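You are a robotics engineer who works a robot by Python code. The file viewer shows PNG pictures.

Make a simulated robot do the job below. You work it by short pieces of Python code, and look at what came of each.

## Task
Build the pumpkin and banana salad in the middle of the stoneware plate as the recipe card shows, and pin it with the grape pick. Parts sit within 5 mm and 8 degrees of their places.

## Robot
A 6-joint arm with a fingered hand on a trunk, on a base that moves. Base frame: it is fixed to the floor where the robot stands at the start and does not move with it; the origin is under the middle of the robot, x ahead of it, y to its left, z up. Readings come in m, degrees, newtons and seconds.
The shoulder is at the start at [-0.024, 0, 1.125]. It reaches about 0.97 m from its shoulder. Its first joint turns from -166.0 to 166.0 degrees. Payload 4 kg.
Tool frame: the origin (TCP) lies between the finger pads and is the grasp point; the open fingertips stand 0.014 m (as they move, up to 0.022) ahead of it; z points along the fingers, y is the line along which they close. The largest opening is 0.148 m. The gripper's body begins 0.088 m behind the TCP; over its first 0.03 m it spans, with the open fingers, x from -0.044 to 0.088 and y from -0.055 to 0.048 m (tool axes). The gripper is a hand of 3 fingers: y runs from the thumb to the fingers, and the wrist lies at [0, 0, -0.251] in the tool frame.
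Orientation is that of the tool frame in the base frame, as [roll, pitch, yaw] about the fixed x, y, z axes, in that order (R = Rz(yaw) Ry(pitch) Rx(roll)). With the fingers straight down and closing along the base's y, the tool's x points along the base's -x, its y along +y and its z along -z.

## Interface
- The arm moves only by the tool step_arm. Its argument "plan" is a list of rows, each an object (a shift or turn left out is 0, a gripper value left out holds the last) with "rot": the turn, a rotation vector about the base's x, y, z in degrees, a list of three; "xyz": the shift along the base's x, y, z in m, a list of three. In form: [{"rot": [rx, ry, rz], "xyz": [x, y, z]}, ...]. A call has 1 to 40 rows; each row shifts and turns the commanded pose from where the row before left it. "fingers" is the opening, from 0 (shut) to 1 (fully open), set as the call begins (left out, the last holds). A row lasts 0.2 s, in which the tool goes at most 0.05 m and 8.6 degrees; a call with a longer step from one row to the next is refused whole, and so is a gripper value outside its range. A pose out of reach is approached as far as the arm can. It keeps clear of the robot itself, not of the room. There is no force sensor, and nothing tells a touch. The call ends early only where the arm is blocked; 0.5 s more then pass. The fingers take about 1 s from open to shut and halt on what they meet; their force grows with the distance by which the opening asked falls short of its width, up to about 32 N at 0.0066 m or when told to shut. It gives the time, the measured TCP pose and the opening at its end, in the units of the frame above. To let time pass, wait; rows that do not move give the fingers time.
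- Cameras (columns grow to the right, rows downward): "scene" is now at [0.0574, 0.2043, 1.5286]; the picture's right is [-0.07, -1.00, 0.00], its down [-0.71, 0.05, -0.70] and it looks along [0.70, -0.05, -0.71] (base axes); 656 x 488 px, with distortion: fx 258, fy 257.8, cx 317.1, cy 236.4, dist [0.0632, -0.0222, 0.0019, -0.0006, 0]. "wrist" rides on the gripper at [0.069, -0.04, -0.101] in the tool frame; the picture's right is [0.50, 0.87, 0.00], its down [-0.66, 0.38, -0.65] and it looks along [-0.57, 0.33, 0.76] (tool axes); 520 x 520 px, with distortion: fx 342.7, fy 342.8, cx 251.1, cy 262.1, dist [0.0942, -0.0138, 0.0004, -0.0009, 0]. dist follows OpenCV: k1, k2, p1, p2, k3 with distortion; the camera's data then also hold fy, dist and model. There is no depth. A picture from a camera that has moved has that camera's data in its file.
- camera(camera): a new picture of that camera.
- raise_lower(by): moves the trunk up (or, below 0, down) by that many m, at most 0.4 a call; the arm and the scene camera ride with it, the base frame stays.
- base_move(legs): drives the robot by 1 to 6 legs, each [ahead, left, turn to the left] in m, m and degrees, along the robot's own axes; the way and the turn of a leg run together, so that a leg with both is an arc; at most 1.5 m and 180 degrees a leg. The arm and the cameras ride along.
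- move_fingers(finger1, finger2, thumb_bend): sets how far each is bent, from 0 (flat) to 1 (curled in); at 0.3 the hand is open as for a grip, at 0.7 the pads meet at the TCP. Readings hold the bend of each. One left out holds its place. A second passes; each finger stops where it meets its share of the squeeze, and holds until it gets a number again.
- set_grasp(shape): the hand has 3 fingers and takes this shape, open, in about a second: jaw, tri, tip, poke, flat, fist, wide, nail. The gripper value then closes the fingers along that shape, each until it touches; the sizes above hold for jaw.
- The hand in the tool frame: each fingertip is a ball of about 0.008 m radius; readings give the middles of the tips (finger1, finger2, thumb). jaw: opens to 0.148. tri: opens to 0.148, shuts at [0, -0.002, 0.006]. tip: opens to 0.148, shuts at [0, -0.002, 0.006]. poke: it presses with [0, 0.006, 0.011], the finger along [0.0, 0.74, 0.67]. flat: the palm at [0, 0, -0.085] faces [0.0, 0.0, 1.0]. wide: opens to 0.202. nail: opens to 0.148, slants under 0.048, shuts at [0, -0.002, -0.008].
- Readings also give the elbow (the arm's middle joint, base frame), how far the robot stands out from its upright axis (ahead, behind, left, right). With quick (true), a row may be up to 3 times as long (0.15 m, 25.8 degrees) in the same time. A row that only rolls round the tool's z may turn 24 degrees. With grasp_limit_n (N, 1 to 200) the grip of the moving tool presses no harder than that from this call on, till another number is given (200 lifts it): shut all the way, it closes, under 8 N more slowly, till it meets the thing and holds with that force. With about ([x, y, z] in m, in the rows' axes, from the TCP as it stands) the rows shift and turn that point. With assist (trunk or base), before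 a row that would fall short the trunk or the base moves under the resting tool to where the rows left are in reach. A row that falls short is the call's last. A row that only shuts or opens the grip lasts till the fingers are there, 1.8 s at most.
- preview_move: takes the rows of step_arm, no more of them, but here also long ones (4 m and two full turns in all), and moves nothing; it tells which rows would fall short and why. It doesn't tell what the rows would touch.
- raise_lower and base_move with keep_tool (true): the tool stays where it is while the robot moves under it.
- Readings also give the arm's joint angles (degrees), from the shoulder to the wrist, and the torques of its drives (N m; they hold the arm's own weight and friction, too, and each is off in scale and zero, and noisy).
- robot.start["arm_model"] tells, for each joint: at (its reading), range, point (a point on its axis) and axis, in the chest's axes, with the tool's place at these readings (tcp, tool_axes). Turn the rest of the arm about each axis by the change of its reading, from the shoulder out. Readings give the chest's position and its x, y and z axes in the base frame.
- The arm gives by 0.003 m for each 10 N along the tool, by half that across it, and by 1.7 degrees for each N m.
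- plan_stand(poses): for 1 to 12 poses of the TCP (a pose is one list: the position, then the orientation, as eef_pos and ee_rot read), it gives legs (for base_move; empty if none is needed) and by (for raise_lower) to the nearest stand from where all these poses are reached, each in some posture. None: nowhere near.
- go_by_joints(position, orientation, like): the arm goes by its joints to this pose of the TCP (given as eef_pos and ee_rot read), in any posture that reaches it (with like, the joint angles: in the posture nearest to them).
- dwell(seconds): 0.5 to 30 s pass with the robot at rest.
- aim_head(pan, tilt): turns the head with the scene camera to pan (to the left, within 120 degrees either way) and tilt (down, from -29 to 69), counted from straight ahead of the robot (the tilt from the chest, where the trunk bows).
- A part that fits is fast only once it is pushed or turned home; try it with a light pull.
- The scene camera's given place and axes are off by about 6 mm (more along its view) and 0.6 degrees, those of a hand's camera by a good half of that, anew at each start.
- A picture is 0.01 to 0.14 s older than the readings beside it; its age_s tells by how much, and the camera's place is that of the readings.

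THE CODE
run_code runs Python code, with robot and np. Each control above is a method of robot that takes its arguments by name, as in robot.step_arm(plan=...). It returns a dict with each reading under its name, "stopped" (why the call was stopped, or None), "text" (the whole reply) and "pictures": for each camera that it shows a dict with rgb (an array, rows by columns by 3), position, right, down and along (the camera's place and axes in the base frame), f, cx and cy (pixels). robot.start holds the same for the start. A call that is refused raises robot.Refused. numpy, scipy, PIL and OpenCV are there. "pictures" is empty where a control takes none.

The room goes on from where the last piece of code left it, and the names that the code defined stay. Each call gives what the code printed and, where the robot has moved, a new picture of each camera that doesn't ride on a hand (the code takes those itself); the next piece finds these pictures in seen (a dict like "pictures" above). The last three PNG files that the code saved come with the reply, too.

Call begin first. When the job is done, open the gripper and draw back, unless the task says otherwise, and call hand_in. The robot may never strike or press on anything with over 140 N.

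Request:
begin()

```text
The code runs in /workdir/runs/start0.
clock: 0.0
eef_pos: [0.2854, 0.1933, 1.1648]
ee_rot: [180.0, 0.0, -180.0]
finger_gap: 0.1476
shape: jaw
bend: [0.3, 0.3, 0.3]
fingertips: [[0.0718, 0.0408, 0.0066], [-0.0708, 0.0411, 0.0057], [-0.0004, -0.0813, 0.0061]]
joint angles: [-35.6, -7.7, 0.0, 111.9, -4.7, 69.6, -53.0]
joint torques: [-0.65, -8.54, -0.09, -7.25, -0.01, -0.01, -0.01]
elbow: [0.0158, -0.0088, 1.4997]
trunk travel left (down, up): [-0.275, 0.042]
robot x, y, heading: [-0.0016, 0.0025, -0.0]
stands out: [0.369, 0.278, 0.34, 0.26]
chest position: [-0.0533, -0.0, 1.1289]
chest axes: [[0.9912, 0.0, -0.1322], [0.0, 1.0, 0.0], [0.1322, 0.0, 0.9912]]
head pan, tilt: [-3.8, 45.2]
at 0 s; pictures: scene
```

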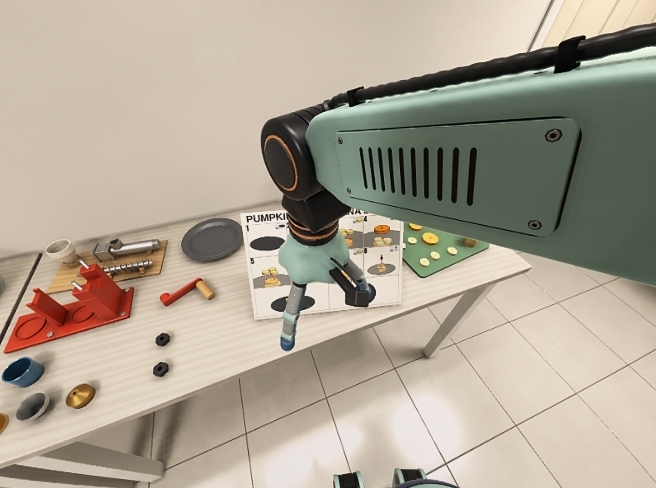

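```python
import numpy as np, cv2
from PIL import Image
print({k:v for k,v in robot.start.items() if k not in ('pictures','text')})
r=robot.camera(camera='wrist')
p=r['pictures']['wrist']
print({k:v for k,v in p.items() if k!='rgb'})
Image.fromarray(p['rgb']).save('w.png')
print({k:v for k,v in robot.start['pictures']['scene'].items() if k!='rgb'})
Image.fromarray(robot.start['pictures']['scene']['rgb']).resize((1312,976),Image.LANCZOS).save('s.png')
```

```text
{'stopped': None, 'clock': 0.0, 'eef_pos': [0.2854, 0.1933, 1.1648], 'ee_rot': [180.0, 0.0, -180.0], 'finger_gap': 0.1476, 'shape': 'jaw', 'bend': [0.3, 0.3, 0.3], 'fingertips': [[0.0718, 0.0408, 0.0066], [-0.0708, 0.0411, 0.0057], [-0.0004, -0.0813, 0.0061]], 'joint angles': [-35.6, -7.7, 0.0, 111.9, -4.7, 69.6, -53.0], 'joint torques': [-0.65, -8.54, -0.09, -7.25, -0.01, -0.01, -0.01], 'elbow': [0.0158, -0.0088, 1.4997], 'trunk travel left (down, up)': [-0.275, 0.042], 'robot x, y, heading': [-0.0016, 0.0025, -0.0], 'stands out': [0.369, 0.278, 0.34, 0.26], 'chest position': [-0.0533, -0.0, 1.1289], 'chest axes': [[0.9912, 0.0, -0.1322], [0.0, 1.0, 0.0], [0.1322, 0.0, 0.9912]], 'head pan, tilt': [-3.8, 45.2], 'arm_model': {'at': [-35.58, -7.68, 0.0, 111.95, -4.72, 69.59, -53.0], 'range': [[-164.0, 164.0], [-84.0, 118.0], [0.0, 0.0], [2.0, 147.0], [-164.0, 164.0], [-115.0, 115.0], [-172.0, 172.0]], 'point': [[0.03, 0.0, -0.1675], [0.03, 0.0, 0.0], [0.0178, -0.0087, 0.1113], [0.0199, -0.0072, 0.3761], [0.1147, 0.0606, 0.3857], [0.3, 0.1932, 0.3278], [0.3092, 0.1932, 0.2584]], 'axis': [[0.0, 0.0, -1.0], [-0.5819, 0.8133, 0.0], [0.0, 0.0, 0.0], [-0.5819, 0.8133, 0.0], [0.7882, 0.564, -0.2464], [-0.5964, 0.7987, -0.0797], [0.1325, 0.0001, -0.9912]], 'slides': [False, False, False, False, False, False, False], 'tcp':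 [0.3332, 0.1932, 0.0794], 'tool_axes': [[-0.9912, 0.0001, -0.1325], [0.0001, 1.0, 0.0001], [0.1325, 0.0001, -0.9912]]}}
{'position': array([0.2172, 0.154 , 1.2635]), 'right': array([-0.5006,  0.8657,  0.0013]), 'down': array([0.6551, 0.3779, 0.6542]), 'along': array([ 0.5658,  0.3283, -0.7563]), 'f': 342.7, 'cx': 251.1, 'cy': 262.1, 'fy': 342.8, 'dist': array([ 0.0942, -0.0138,  0.0004, -0.0009,  0.    ]), 'model': 'radial', 'age_s': 0.016}
{'position': array([0.0574, 0.2043, 1.5286]), 'right': array([-0.0659, -0.9978,  0.    ]), 'down': array([-0.7077,  0.0467, -0.705 ]), 'along': array([ 0.7034, -0.0465, -0.7092]), 'f': 258.0, 'cx': 317.1, 'cy': 236.4, 'fy': 257.8, 'dist': array([ 0.0632, -0.0222,  0.0019, -0.0006,  0.    ]), 'model': 'radial', 'age_s': 0.025}
at 0 s; pictures: w.png, s.png
```

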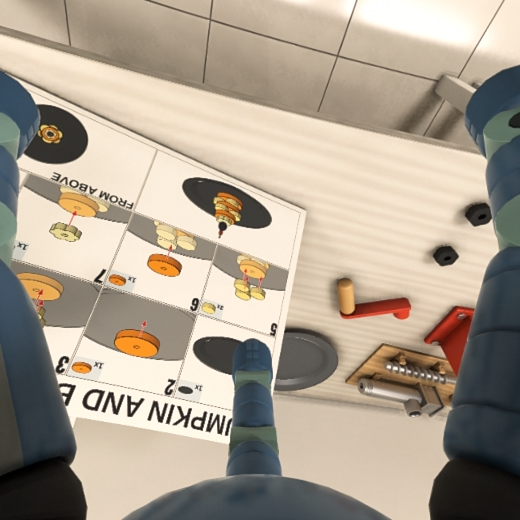

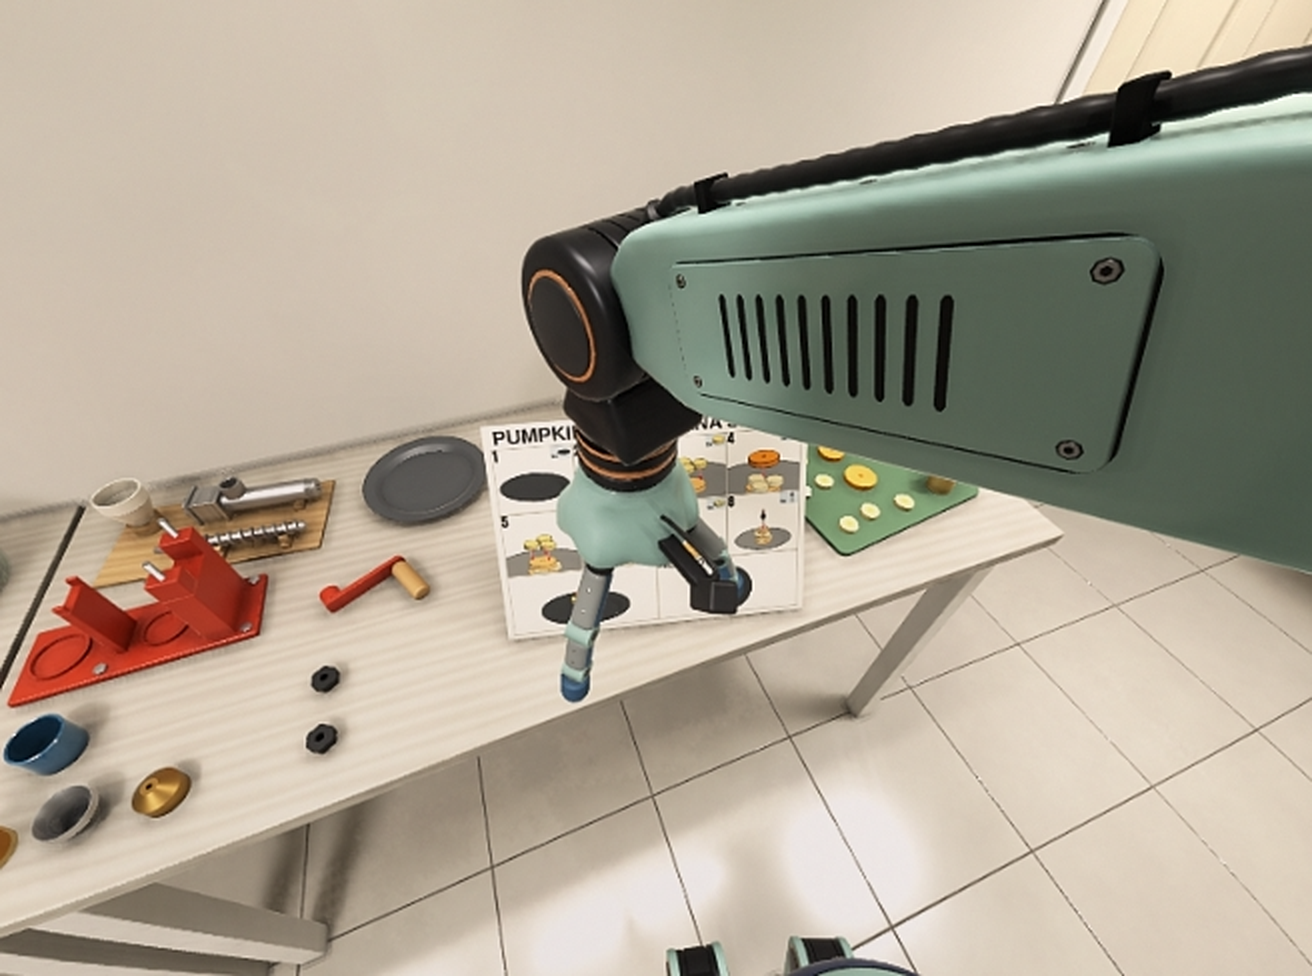

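```python
from scipy.spatial.transform import Rotation as Rot
import time
def Kof(p): return np.array([[p['f'],0,p['cx']],[0,p.get('fy',p['f']),p['cy']],[0,0,1]])
def Rof(p): return np.stack([p['right'],p['down'],p['along']],1)
def ray(p,uv):
    n=cv2.undistortPoints(np.array([[uv]],float),Kof(p),np.array(p['dist']))[0,0]
    d=Rof(p)@np.array([n[0],n[1],1]); return np.array(p['position']),d/np.linalg.norm(d)
def onz(p,uv,z):
    o,d=ray(p,uv); return o+d*(z-o[2])/d[2]
def proj(p,X):
    X=np.atleast_2d(np.array(X,float)); Y=(X-p['position'])@Rof(p)
    return cv2.projectPoints(Y,np.zeros(3),np.zeros(3),Kof(p),np.array(p['dist']))[0][:,0]
def tri(obs):
    A=np.zeros((3,3));b=np.zeros(3)
    for p,uv in obs:
        o,d=ray(p,uv);M=np.eye(3)-np.outer(d,d);A+=M;b+=M@o
    X=np.linalg.solve(A,b)
    return X,[np.round(proj(p,X)[0]-uv,1) for p,uv in obs]
s0=robot.start['pictures']['scene']; w0=p
for a,b in [((163,339),(445,255)),((160,369),(477,214)),((254,320),(305,209)),((205,289),(346,297))]:
    print(tri([(s0,a),(w0,b)]))
```

```text
(array([0.36805494, 0.57507895, 0.86251112]), [array([0.3, 2.7]), array([-1.5,  4.2])])
(array([0.29948099, 0.55987452, 0.85480328]), [array([0.6, 2.7]), array([-1.3,  4.5])])
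(array([0.41314613, 0.3563194 , 0.84175742]), [array([0.5, 2. ]), array([-0.9,  3.8])])
(array([0.51286771, 0.50925226, 0.86101688]), [array([-0.2,  2. ]), array([-1.6,  3.1])])
at 0 s; pictures: none, as the robot has not moved
```

```python
state={}
def upd(r):
    for k in r:
        if k not in('pictures','text'): state[k]=r[k]
    if r.get('stopped'): print('STOPPED:',r['stopped'])
    return r
upd(robot.start)
def curR(): return Rot.from_euler('xyz',state['ee_rot'],degrees=True)
def cur(): return np.array(state['eef_pos'])
def rows_to(pos,R=None,step=0.04,rstep=7.5,p0=None,R0=None):
    p0=cur() if p0 is None else np.array(p0); R0=curR() if R0 is None else R0
    R=R0 if R is None else R
    dp=np.array(pos,float)-p0; rv=(R*R0.inv()).as_rotvec(degrees=True)
    n=int(max(1,np.ceil(np.linalg.norm(dp)/step),np.ceil(np.linalg.norm(rv)/rstep)))
    return [{'xyz':list(map(float,dp/n)),'rot':list(map(float,rv/n))} for _ in range(n)]
def go(pos,R=None,step=0.04,rstep=7.5,**kw):
    rows=rows_to(pos,R,step,rstep)
    for i in range(0,len(rows),40):
        r=upd(robot.step_arm(plan=rows[i:i+40],**kw))
        if r.get('stopped'): break
    return r
def cam(c='wrist'):
    r=upd(robot.camera(camera=c)); return r['pictures'][c]
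def save(p,name,box=None,scale=2):
    im=Image.fromarray(p['rgb'])
    if box: im=im.crop(box)
    im.resize((int(im.width*scale),int(im.height*scale)),Image.LANCZOS).save(name)
def show(): print(state['eef_pos'],state['ee_rot'],state['finger_gap'],state['joint angles'],state['clock'])
r=go([0.22,-0.3,1.2]); show(); print(r['text'])
s1=cam('scene'); save(s1,'s.png',(200,150,540,350),4)
```

```text
[0.2212, -0.3001, 1.1996] [179.7, 0.1, 180.0] 0.1476 [56.3, -3.5, 0.0, 103.3, 6.7, 76.3, -147.7] 3.1
clock: 3.1
eef_pos: [0.2212, -0.3001, 1.1996]
ee_rot: [179.7, 0.1, 180.0]
finger_gap: 0.1476
shape: jaw
bend: [0.3, 0.3, 0.3]
fingertips: [[0.0718, 0.0408, 0.0066], [-0.0708, 0.0411, 0.0057], [-0.0004, -0.0813, 0.0061]]
joint angles: [56.3, -3.5, 0.0, 103.3, 6.7, 76.3, -147.7]
joint torques: [0.39, -9.27, 0.06, -6.85, -0.03, -0.1, -0.01]
elbow: [0.0352, -0.0144, 1.4985]
joints allow a turn about the tool's z of: [320.0, -20.0]
trunk travel left (down, up): [-0.275, 0.042]
robot x, y, heading: [-0.0016, 0.0024, -0.0]
stands out: [0.304, 0.278, 0.34, 0.391]
chest position: [-0.0532, -0.0002, 1.1289]
chest axes: [[0.9912, 0.0001, -0.1323], [0.0, 1.0, 0.0001], [0.1323, -0.0001, 0.9912]]
head pan, tilt: [-3.8, 45.2]
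at 3 s; pictures: scene, s.png
```

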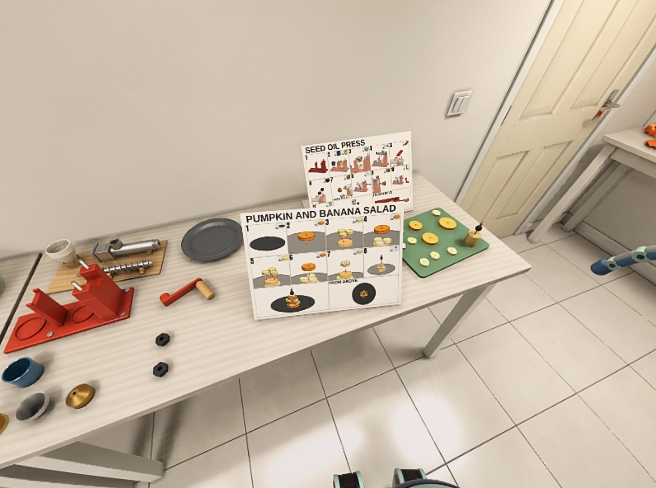

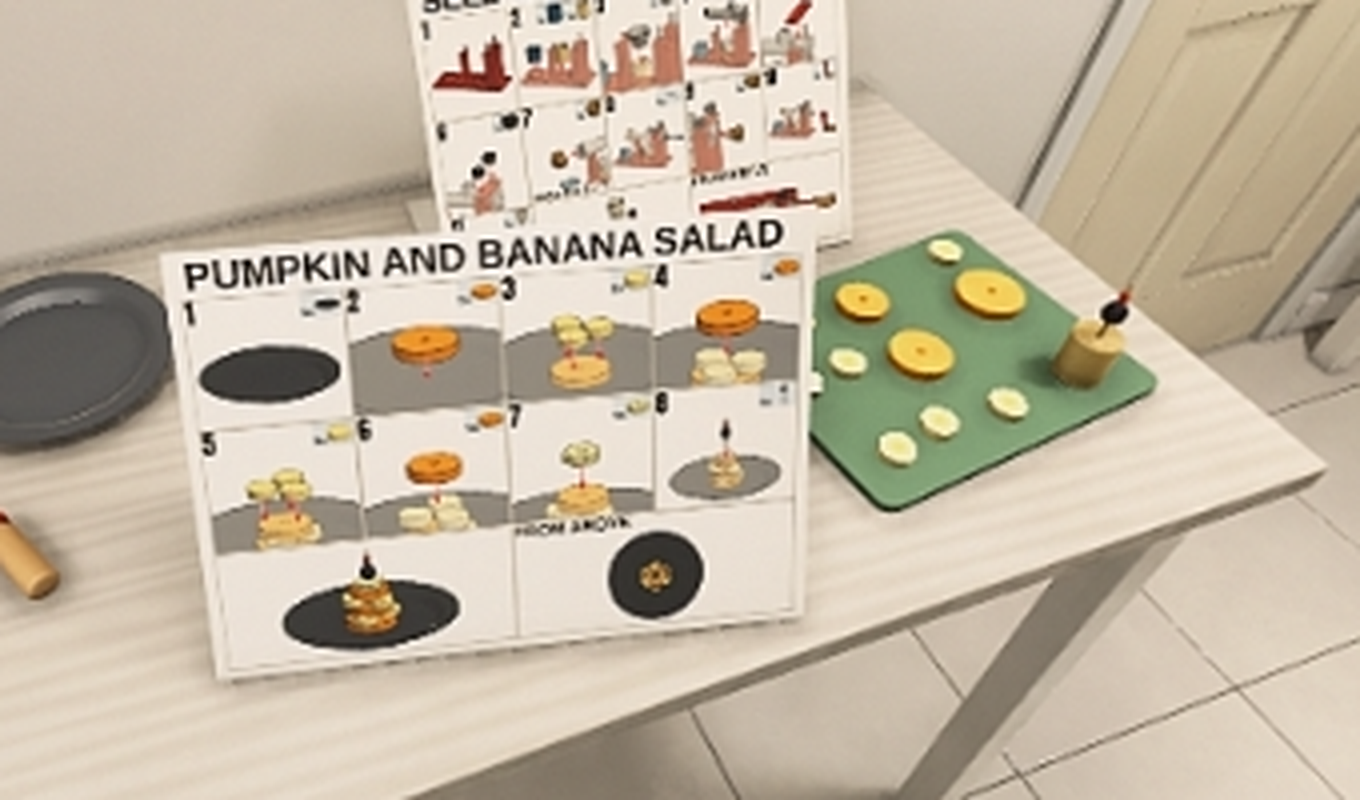

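```python
for n,uv in dict(cardBL=(254,320),cardBR=(401,305),plate=(213,239),plateL=(181,245),tabR=(531,268),tabFL=(0,463),tabBack=(415,170),tabBL=(0,258),bd1=(422,278),bd2=(490,245),bd3=(437,207),pickh=(472,243),c2BR=(412,211),crank=(205,290)).items():
    print(n,onz(s1,uv,0.84).round(3))
print(tri([(s1,(307,214)),(w0,(77,402))]))
print(tri([(s1,(328,285)),(w0,(153,150))]))
print(tri([(s1,(364,293)),(w0,(50,133))]))
print(tri([(s1,(306,236)),(w0,(137,342))]))
print(tri([(s1,(328,314)),(w0,(155,150))]))
```

```text
cardBL [0.42  0.359 0.84 ]
cardBR [ 0.439 -0.069  0.84 ]
plate [0.753 0.543 0.84 ]
plateL [0.73  0.649 0.84 ]
tabR [ 0.55  -0.529  0.84 ]
tabFL [0.155 0.824 0.84 ]
tabBack [ 1.175 -0.359  0.84 ]
tabBL [0.712 1.221 0.84 ]
bd1 [ 0.53  -0.165  0.84 ]
bd2 [ 0.658 -0.454  0.84 ]
bd3 [ 0.881 -0.354  0.84 ]
pickh [ 0.671 -0.396  0.84 ]
c2BR [ 0.863 -0.243  0.84 ]
crank [0.531 0.519 0.84 ]
(array([0.57899567, 0.18418229, 1.09166003]), [array([ 4.6, -1.2]), array([14.5, -0.1])])
(array([0.20078144, 0.16944423, 1.30695702]), [array([14.2,  4.5]), array([-114.7, -118.8])])
(array([0.40957221, 0.06144444, 0.95661109]), [array([-0.1,  1.3]), array([-2. ,  3.2])])
(array([0.54908271, 0.20253646, 1.03552308]), [array([-0.3,  0.2]), array([-1.1,  0.3])])
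(array([0.53825779, 0.13220778, 0.62895814]), [array([-0.3, -0.6]), array([-0. , -1.4])])
at 3 s; pictures: none, as the robot has not moved
```

```python
Rt0=Rot.from_euler('xyz',robot.start['ee_rot'],degrees=True)
def Rdown(yaw): return Rot.from_euler('z',yaw,degrees=True)*Rot.from_euler('xyz',[180,0,180],degrees=True)
w=cam(); Rct=curR().as_matrix().T@Rof(w); pct=curR().as_matrix().T@(w['position']-cur()); print(Rct,pct)
go([0.27,0.03,1.17],Rdown(-30)); show()
upd(robot.set_grasp(shape='wide'))
wa=cam(); 
go([0.27,0.25,1.17],Rdown(-30)); show()
wb=cam()
def saveu(p,name,box=None,scale=2):
    im=Image.fromarray(p['rgb'])
    if box: im=im.crop(box)
    im.rotate(180).resize((int(im.width*scale),int(im.height*scale)),Image.LANCZOS).save(name)
save(wa,'a.png');save(wb,'b.png')
```

```text
[[ 5.00891732e-01 -6.55843764e-01 -5.64681764e-01]
 [ 8.65415229e-01  3.79123130e-01  3.27438185e-01]
 [-6.42954402e-04 -6.52780208e-01  7.57511545e-01]] [ 0.06762711 -0.03978047 -0.09932783]
[0.271, 0.0308, 1.1695] [-179.5, -0.1, 150.2] 0.1476 [-7.2, -19.5, 0.0, 121.6, -1.5, 70.9, -52.4] 5.4
[0.2687, 0.2488, 1.1701] [-179.7, 0.4, 150.1] 0.2009 [-45.2, -4.1, 0.0, 107.8, -6.2, 71.1, -13.2] 8.0
at 8 s; pictures: scene, a.png, b.png
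```

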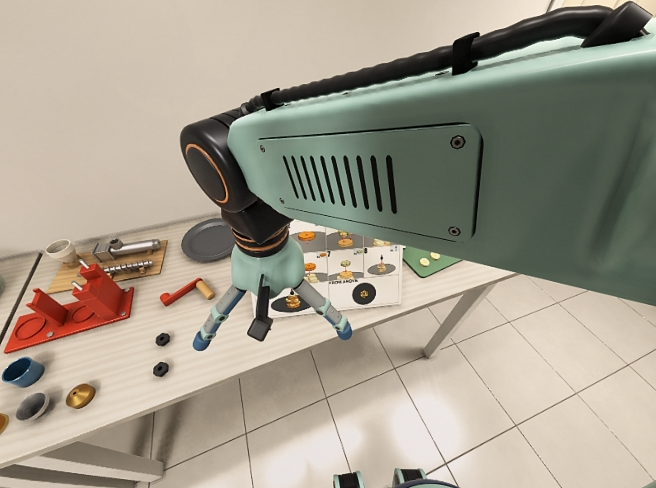

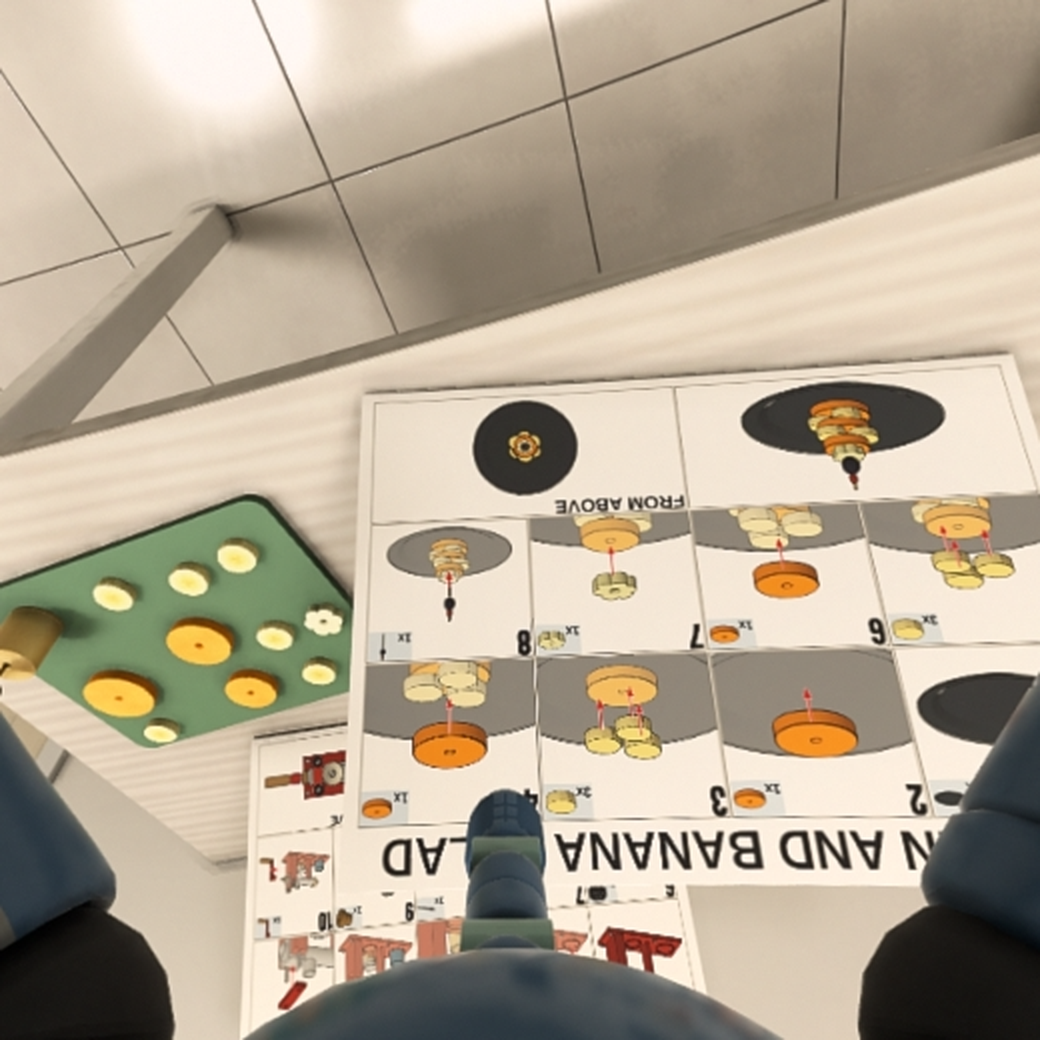

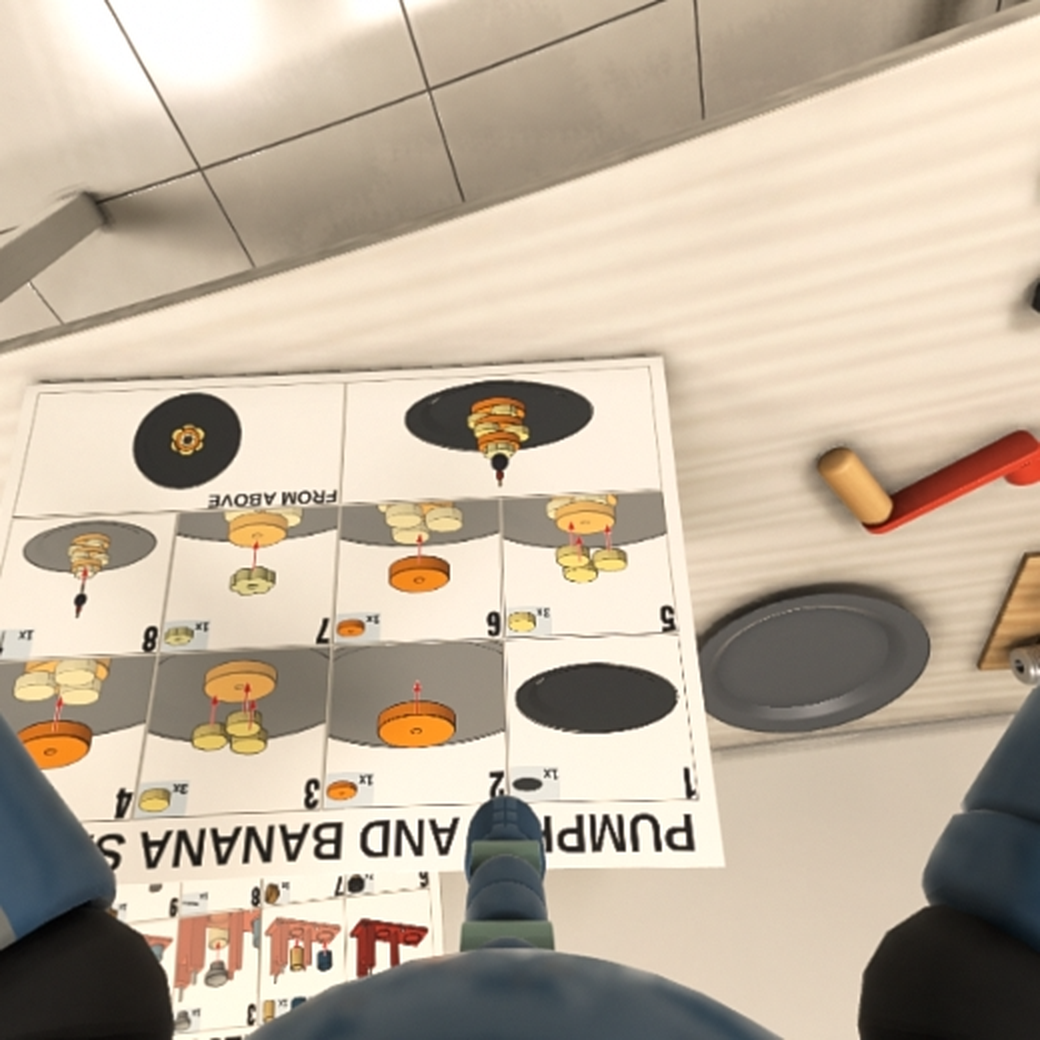

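```python
P=[]
for a,b in [((365,393),(28,381)),((1012,353),(663,356)),((525,446),(187,439)),((851,466),(499,462)),((816,740),(416,730)),((787,585),(419,579)),((449,603),(80,600)),((749,798),(341,790)),((561,801),(154,799)),((675,388),(345,383))]:
    X,e=tri([(wa,np.array(a)/2-.25),(wb,np.array(b)/2-.25)]);print(X.round(4),e);P.append(X)
P=np.array(P);c0=P.mean(0);u,s,vt=np.linalg.svd(P-c0);nrm=vt[2]*np.sign(vt[2][2]);print(c0,nrm,s)
def onplane(p,uv,c=None,n=None):
    c=c0 if c is None else c; n=nrm if n is None else n
    o,d=ray(p,uv);return o+d*((c-o)@n)/(d@n)
print('TL',onplane(wb,(362,433)),'TR',onplane(wa,(168,446)))
print(tri([(wa,(119,277)),(s1,(424,262))]))
```

```text
[ 0.4258 -0.0619  0.8583] [array([-0. , -0.4]), array([0. , 0.5])]
[0.4037 0.3533 0.851 ] [array([-0.1,  0.3]), array([ 0.1, -0.3])]
[0.4433 0.0453 0.8951] [array([-0., -0.]), array([-0.,  0.])]
[0.4446 0.2461 0.9148] [array([-0. , -0.1]), array([0. , 0.1])]
[0.5281 0.2017 1.0534] [array([-0. ,  0.1]), array([-0. , -0.1])]
[0.4849 0.1988 0.9789] [array([-0. ,  0.1]), array([-0. , -0.1])]
[ 0.4988 -0.0013  0.9831] [array([-0. ,  0.4]), array([-0. , -0.3])]
[0.545  0.1629 1.0784] [array([0. , 0.5]), array([ 0. , -0.4])]
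[0.5502 0.0633 1.0793] [array([-0. ,  0.5]), array([ 0.1, -0.4])]
[0.4184 0.1438 0.864 ] [array([-0., -0.]), array([-0.,  0.])]
[0.47427326 0.13519117 0.95563049] [-0.86115229 -0.04067417  0.50671722] [0.37690754 0.31602556 0.0025191 ]
TL [0.5549902  0.36318508 1.11110783] TR [ 0.57610647 -0.05428658  1.11348392]
(array([ 0.59114474, -0.19160991,  0.84269269]), [array([-0.9,  0.6]), array([-0.4,  0.3])])
at 8 s; pictures: none, as the robot has not moved
```

```python
upd(robot.set_grasp(shape='fist'))
ex=np.cross([0,0,1],nrm); ex/=np.linalg.norm(ex)   # reader's right
ey=np.cross(nrm,ex) # up along card
print(ex,ey)
Uo,_,Vo=np.linalg.svd(Rct); Rct=Uo@Vo
def tool_for_cam(cpos,right,down,along):
    Rt=np.stack([right,down,along],1)@Rct.T
    return np.array(cpos)-Rt@pct, Rot.from_matrix(Rt)
def cardview(u,v,d):
    return tool_for_cam(c0+ex*u+ey*v+nrm*d,-ex,ey,-nrm)
for q in P: print(((q-c0)@ex).round(3),((q-c0)@ey).round(3))
pos,R=cardview(-0.1,0.08,0.21); print(pos,R.as_euler('xyz',degrees=True))
print(robot.preview_move(plan=rows_to(pos,R))['text'])
```

```text
[ 0.04717966 -0.99888642  0.        ] [0.50615295 0.02390675 0.86211233]
0.195 -0.113
-0.221 -0.121
0.088 -0.07
-0.112 -0.048
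-0.064 0.113
-0.063 0.027
0.137 0.033
-0.024 0.142
0.075 0.143
-0.011 -0.107
[0.43534968 0.23395128 1.06227074] [170.35201095  16.21635163 151.25757849]
every row is in reach
fingertips at the last pose, as now bent (base frame): [[0.438, 0.219, 1.078], [0.404, 0.22, 1.085], [0.44, 0.263, 1.098]]
at 10 s; pictures: scene
```

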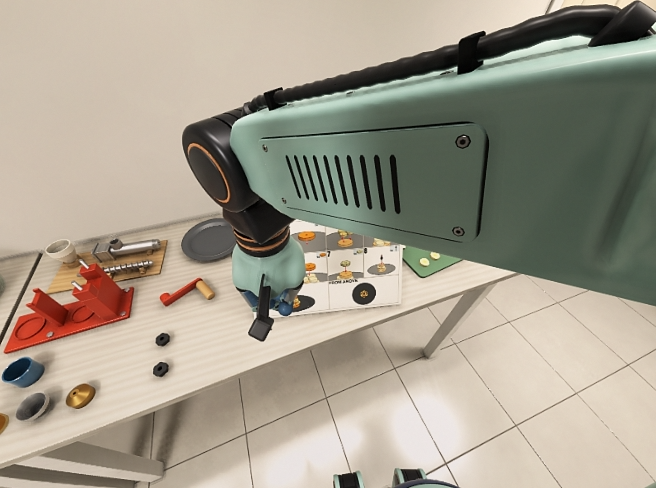

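```python
pos,R=cardview(-0.1,0.12,0.21)
go(pos,R); show()
c1=cam(); saveu(c1,'a.png')
```

```text
[0.457, 0.2367, 1.0963] [170.1, 16.0, 151.2] 0.0 [-32.1, 10.3, 0.0, 103.1, -18.1, 44.8, -20.2] 11.3
at 11 s; pictures: scene, a.png
```

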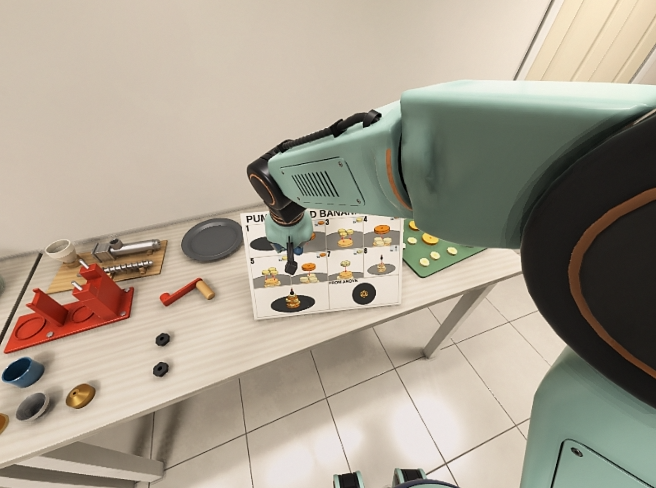

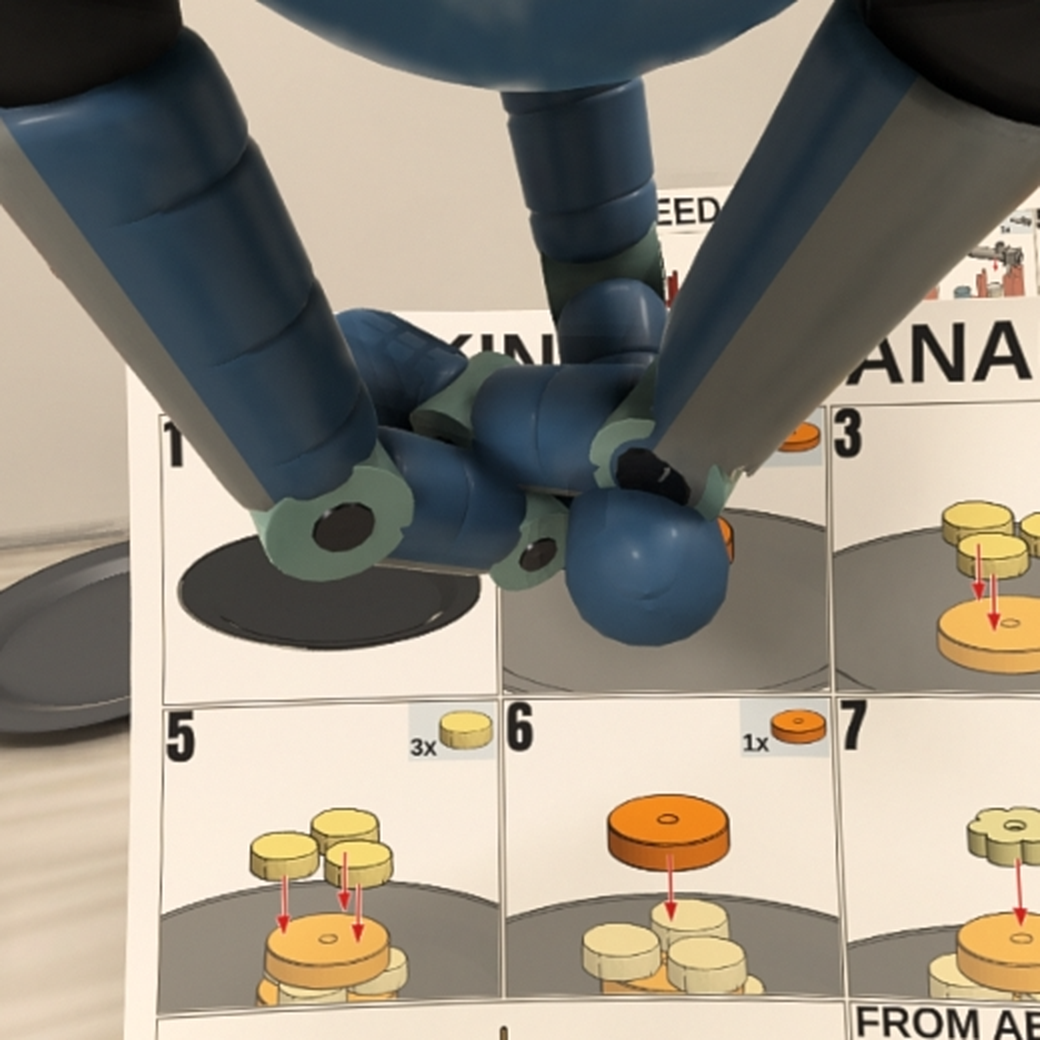

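```python
def rectify(p,u0,u1,v0,v1,ppm=8000):
    us=np.arange(u0,u1,1/ppm);vs=np.arange(v1,v0,-1/ppm)
    U,V=np.meshgrid(us,vs);X=c0+U[...,None]*ex+V[...,None]*ey
    uv=proj(p,X.reshape(-1,3)).reshape(U.shape+(2,)).astype(np.float32)
    return cv2.remap(p['rgb'],uv[...,0],uv[...,1],cv2.INTER_CUBIC)
cardpics={}
for name,(u,v) in [('2',(-0.06,0.10)),('3',(0.04,0.10)),('4',(0.14,0.10)),('8',(0.14,0.015)),('7',(0.04,0.015)),('6',(-0.06,0.015)),('5',(-0.16,0.015)),('F',(-0.11,-0.07)),('A',(0.09,-0.07))]:
    pos,R=cardview(u,v+0.08,0.18)
    r=go(pos,R,step=0.025)
    if r.get('stopped'): break
    robot.dwell(seconds=0.5)
    cardpics[name]=(cam(),u,v)
pos,R=cardview(0.09,0.1,0.3); go(pos,R); show()
def panel(n,ppm=7000):
    p,u,v=cardpics[n]; return rectify(p,u-0.055,u+0.055,v-0.05,v+0.05,ppm)
Image.fromarray(np.vstack([np.hstack([panel('2'),panel('3')]),np.hstack([panel('4'),panel('5')])])).save('a.png')
Image.fromarray(np.vstack([np.hstack([panel('6'),panel('7')]),np.hstack([panel('8'),panel('F')])])).save('b.png')
Image.fromarray(panel('A',12000)).save('c.png')
```

```text
[0.3769, 0.0426, 1.1234] [170.3, 16.3, 151.0] 0.0 [-7.6, -12.6, 0.0, 125.4, -4.0, 40.8, -52.5] 30.3
Traceback (most recent call last):
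  File "code9", line 17, in <module>
    Image.fromarray(np.vstack([np.hstack([panel('2'),panel('3')]),np.hstack([panel('4'),panel('5')])])).save('a.png')
                                                                  ~~~~~~~~~^^^^^^^^^^^^^^^^^^^^^^^^^
ValueError: all the input array dimensions except for the concatenation axis must match exactly, but along dimension 0, the array at index 0 has size 701 and the array at index 1 has size 700
at 30 s; pictures: scene
```

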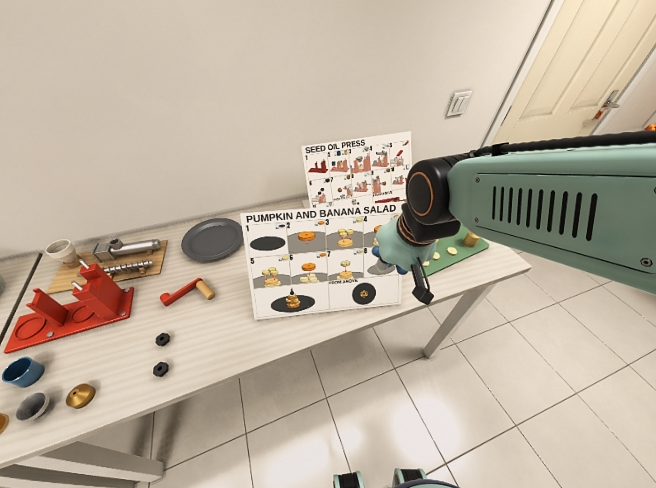

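```python
def panel(n,ppm=7000):
    p,u,v=cardpics[n]; return rectify(p,u-0.055,u+0.055,v-0.05,v+0.05,ppm)[:int(ppm*0.1),:int(ppm*.11)]
Image.fromarray(np.vstack([np.hstack([panel('2'),panel('3')]),np.hstack([panel('4'),panel('5')])])).save('a.png')
Image.fromarray(np.vstack([np.hstack([panel('6'),panel('7')]),np.hstack([panel('8'),panel('F')])])).save('b.png')
Image.fromarray(panel('A',12000)).save('c.png')
```

```text
at 30 s; pictures: a.png, b.png, c.png
```

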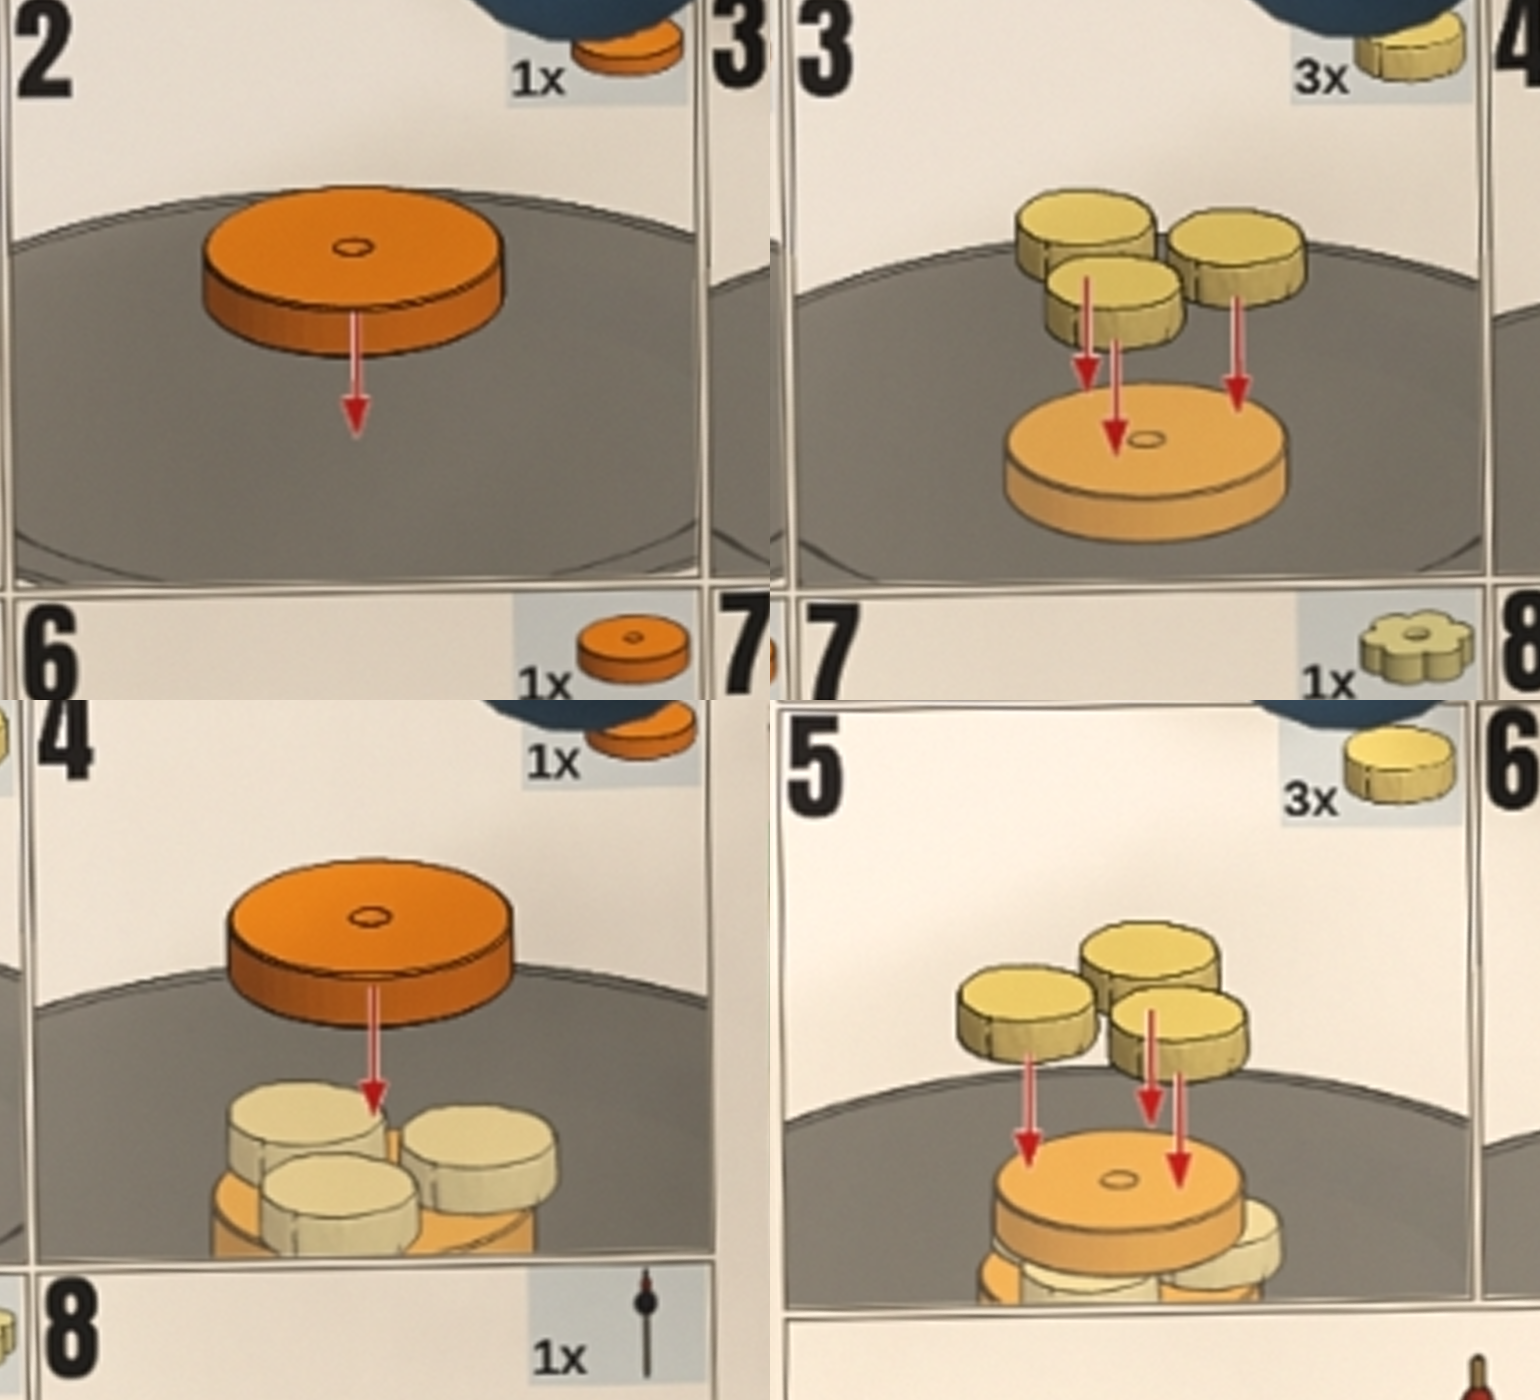

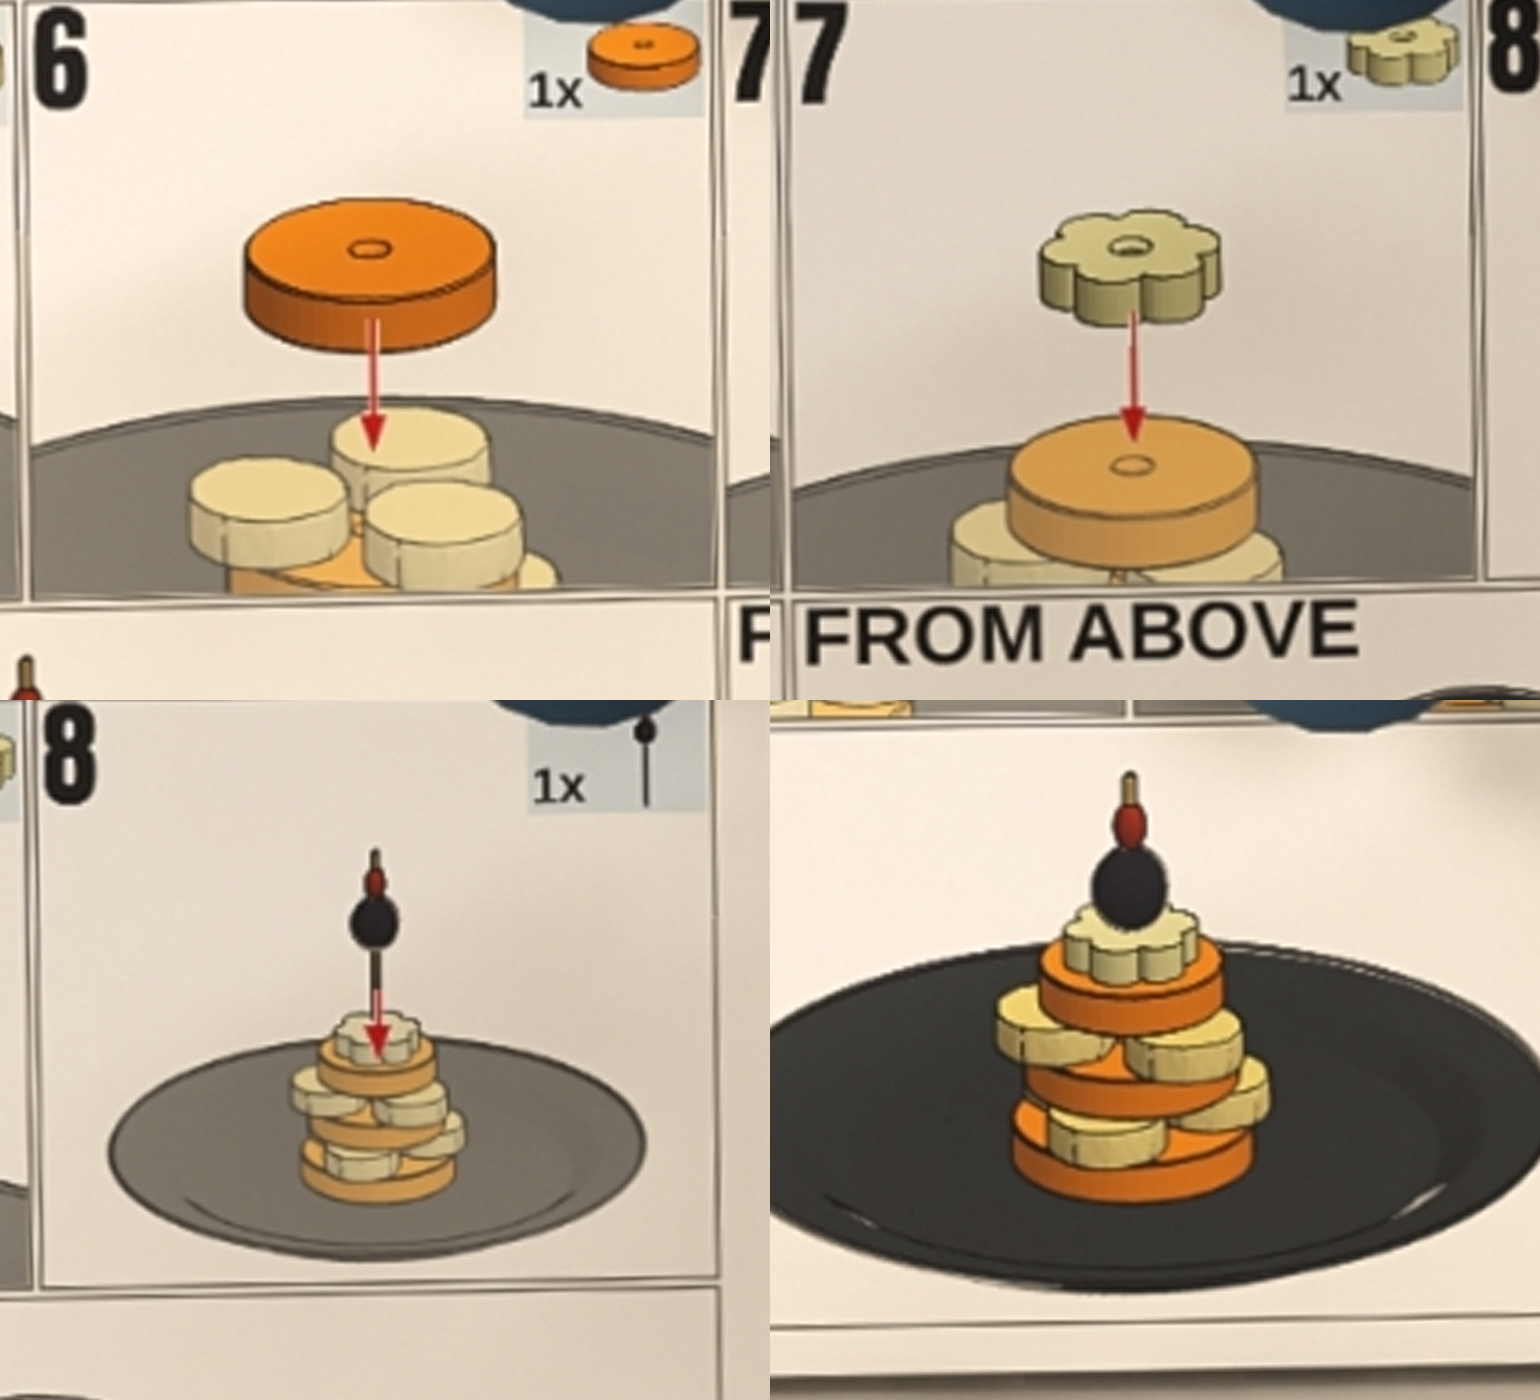

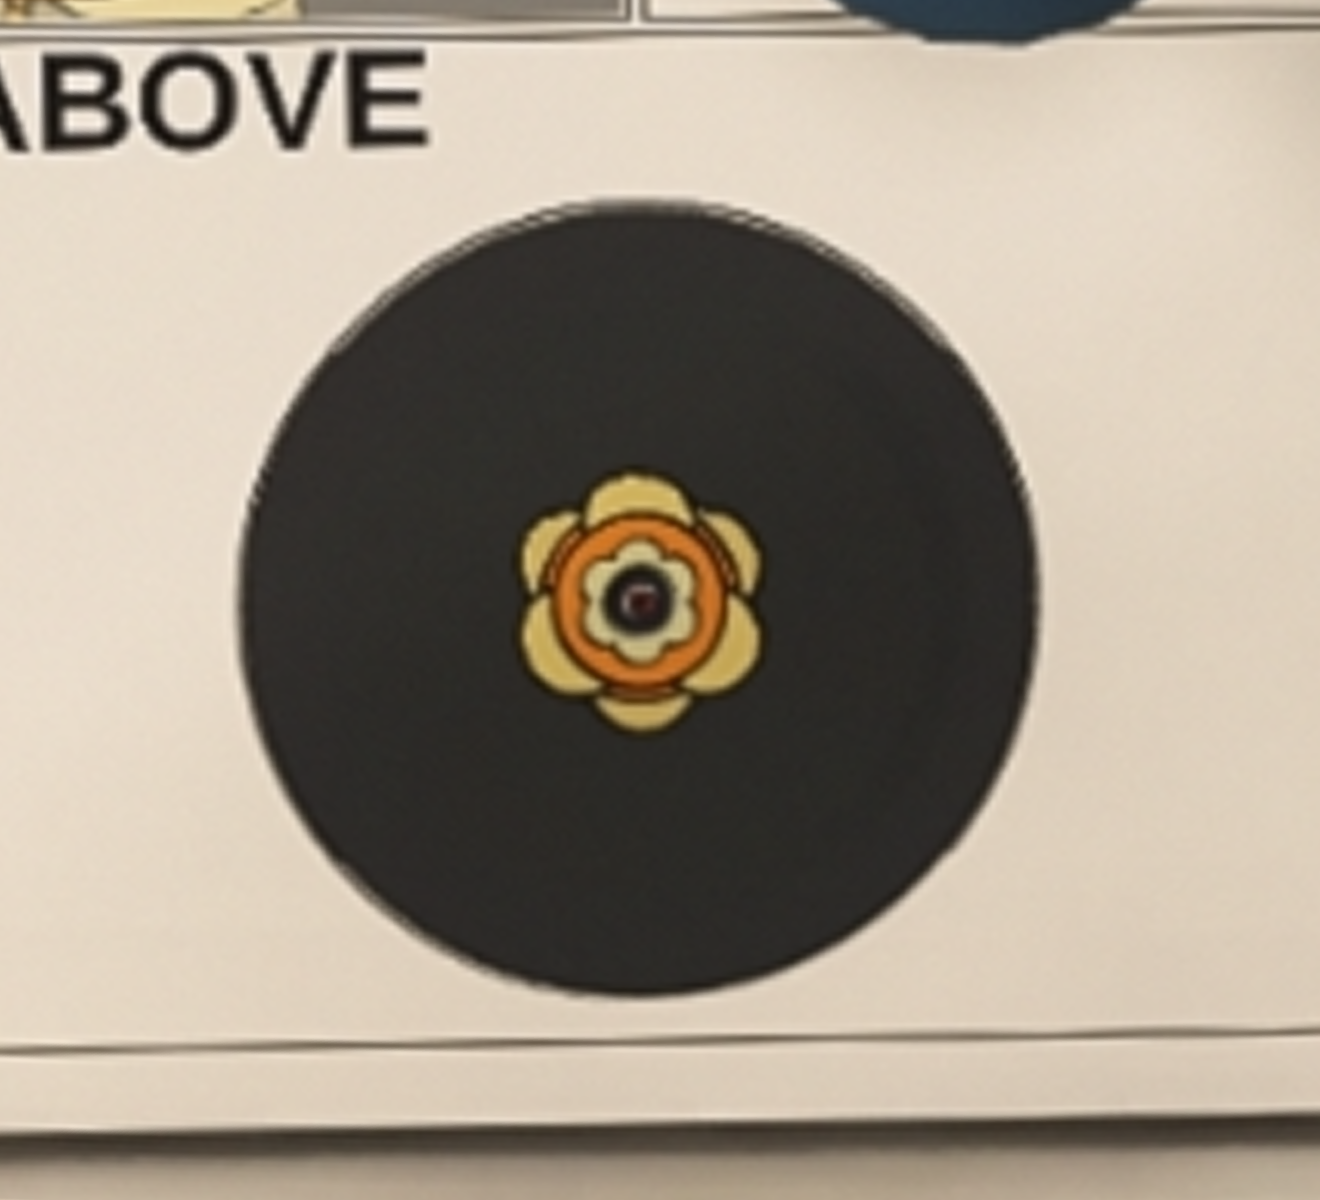

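```python
go([0.27,-0.1,1.2],Rdown(-30)); show()
def grip(f,n=1,**kw):
    return upd(robot.step_arm(plan=[{}]*n if False else [{'xyz':[0,0,0]}]*n,fingers=float(f),**kw))
ims=[]
for sh in ['tri','tip','nail']:
    upd(robot.set_grasp(shape=sh))
    for f in [0.6,0.4,0.3,0.2,0.1,0.0]:
        r=grip(f); print(sh,f,r['finger_gap'],r['bend'],r['fingertips'])
        if f in (0.3,0.1): ims.append(cam()['rgb'])
Image.fromarray(np.vstack([np.hstack(ims[0::2]),np.hstack(ims[1::2])])).save('a.png')
```

```text
[0.2713, -0.1023, 1.2012] [179.7, 0.0, 150.3] 0.0 [22.4, -17.9, 0.0, 115.1, 3.2, 75.6, -83.3] 31.8
tri 0.6 0.0884 [0.46, 0.46, 0.46] [[0.0457, 0.0262, 0.0055], [-0.0447, 0.0265, 0.0061], [-0.0003, -0.0533, 0.0059]]
tri 0.4 0.0593 [0.55, 0.54, 0.54] [[0.0319, 0.0177, 0.0044], [-0.032, 0.0177, 0.0056], [0.0, -0.0364, 0.006]]
tri 0.3 0.0449 [0.59, 0.59, 0.58] [[0.0246, 0.0151, 0.0061], [-0.0245, 0.0156, 0.0058], [0.0004, -0.029, 0.006]]
tri 0.2 0.0283 [0.63, 0.63, 0.62] [[0.0176, 0.0104, 0.0055], [-0.0175, 0.0111, 0.0068], [0.0001, -0.0232, 0.0062]]
tri 0.1 0.0138 [0.71, 0.71, 0.67] [[0.0074, 0.0045, 0.0032], [-0.0059, 0.0043, 0.0034], [-0.0003, -0.01, 0.0034]]
tri 0.0 0.0 [0.71, 0.71, 0.7] [[0.0055, 0.003, 0.0058], [-0.0053, 0.0032, 0.0058], [0.0, -0.0059, 0.0059]]
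tip 0.6 0.0885 [0.46, 0.46, 0.46] [[0.0448, 0.0263, 0.0058], [-0.0447, 0.0255, 0.0064], [-0.0008, -0.0532, 0.0064]]
tip 0.4 0.0595 [0.55, 0.54, 0.54] [[0.0321, 0.0188, 0.0056], [-0.0317, 0.0193, 0.0065], [-0.0002, -0.0367, 0.0051]]
tip 0.3 0.0445 [0.59, 0.59, 0.58] [[0.0242, 0.0136, 0.0052], [-0.0254, 0.0148, 0.0053], [-0.0002, -0.03, 0.0065]]
tip 0.2 0.0274 [0.67, 0.67, 0.63] [[0.0141, 0.0077, 0.0021], [-0.0138, 0.0084, 0.0049], [0.0001, -0.018, 0.004]]
tip 0.1 0.0133 [0.66, 0.66, 0.67] [[0.0134, 0.0066, 0.006], [-0.0134, 0.0067, 0.0067], [-0.0008, -0.0151, 0.0067]]
tip 0.0 0.0 [0.7, 0.7, 0.7] [[0.0052, 0.0045, 0.0077], [-0.0054, 0.0037, 0.0054], [0.0, -0.0059, 0.0065]]
nail 0.6 0.089 [0.47, 0.46, 0.46] [[0.0452, 0.0252, 0.006], [-0.0451, 0.026, 0.0058], [0.0001, -0.0528, 0.0058]]
nail 0.4 0.0555 [0.61, 0.61, 0.49] [[0.0262, 0.0155, -0.0051], [-0.0259, 0.0145, -0.0046], [-0.0001, -0.0333, -0.0017]]
nail 0.3 0.0423 [0.62, 0.62, 0.51] [[0.0261, 0.0152, -0.0079], [-0.0254, 0.0152, -0.0086], [0.0001, -0.0293, -0.0084]]
nail 0.2 0.0259 [0.69, 0.68, 0.55] [[0.0178, 0.0107, -0.0087], [-0.0173, 0.0101, -0.0079], [0.0001, -0.0222, -0.0081]]
nail 0.1 0.0127 [0.74, 0.74, 0.6] [[0.0097, 0.0063, -0.0107], [-0.0103, 0.0044, -0.0101], [0.0, -0.0123, -0.0096]]
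nail 0.0 0.0002 [0.75, 0.75, 0.65] [[0.0063, 0.0034, -0.0088], [-0.006, 0.0042, -0.0083], [-0.0001, -0.0045, -0.0078]]
at 58 s; pictures: scene, a.png
```

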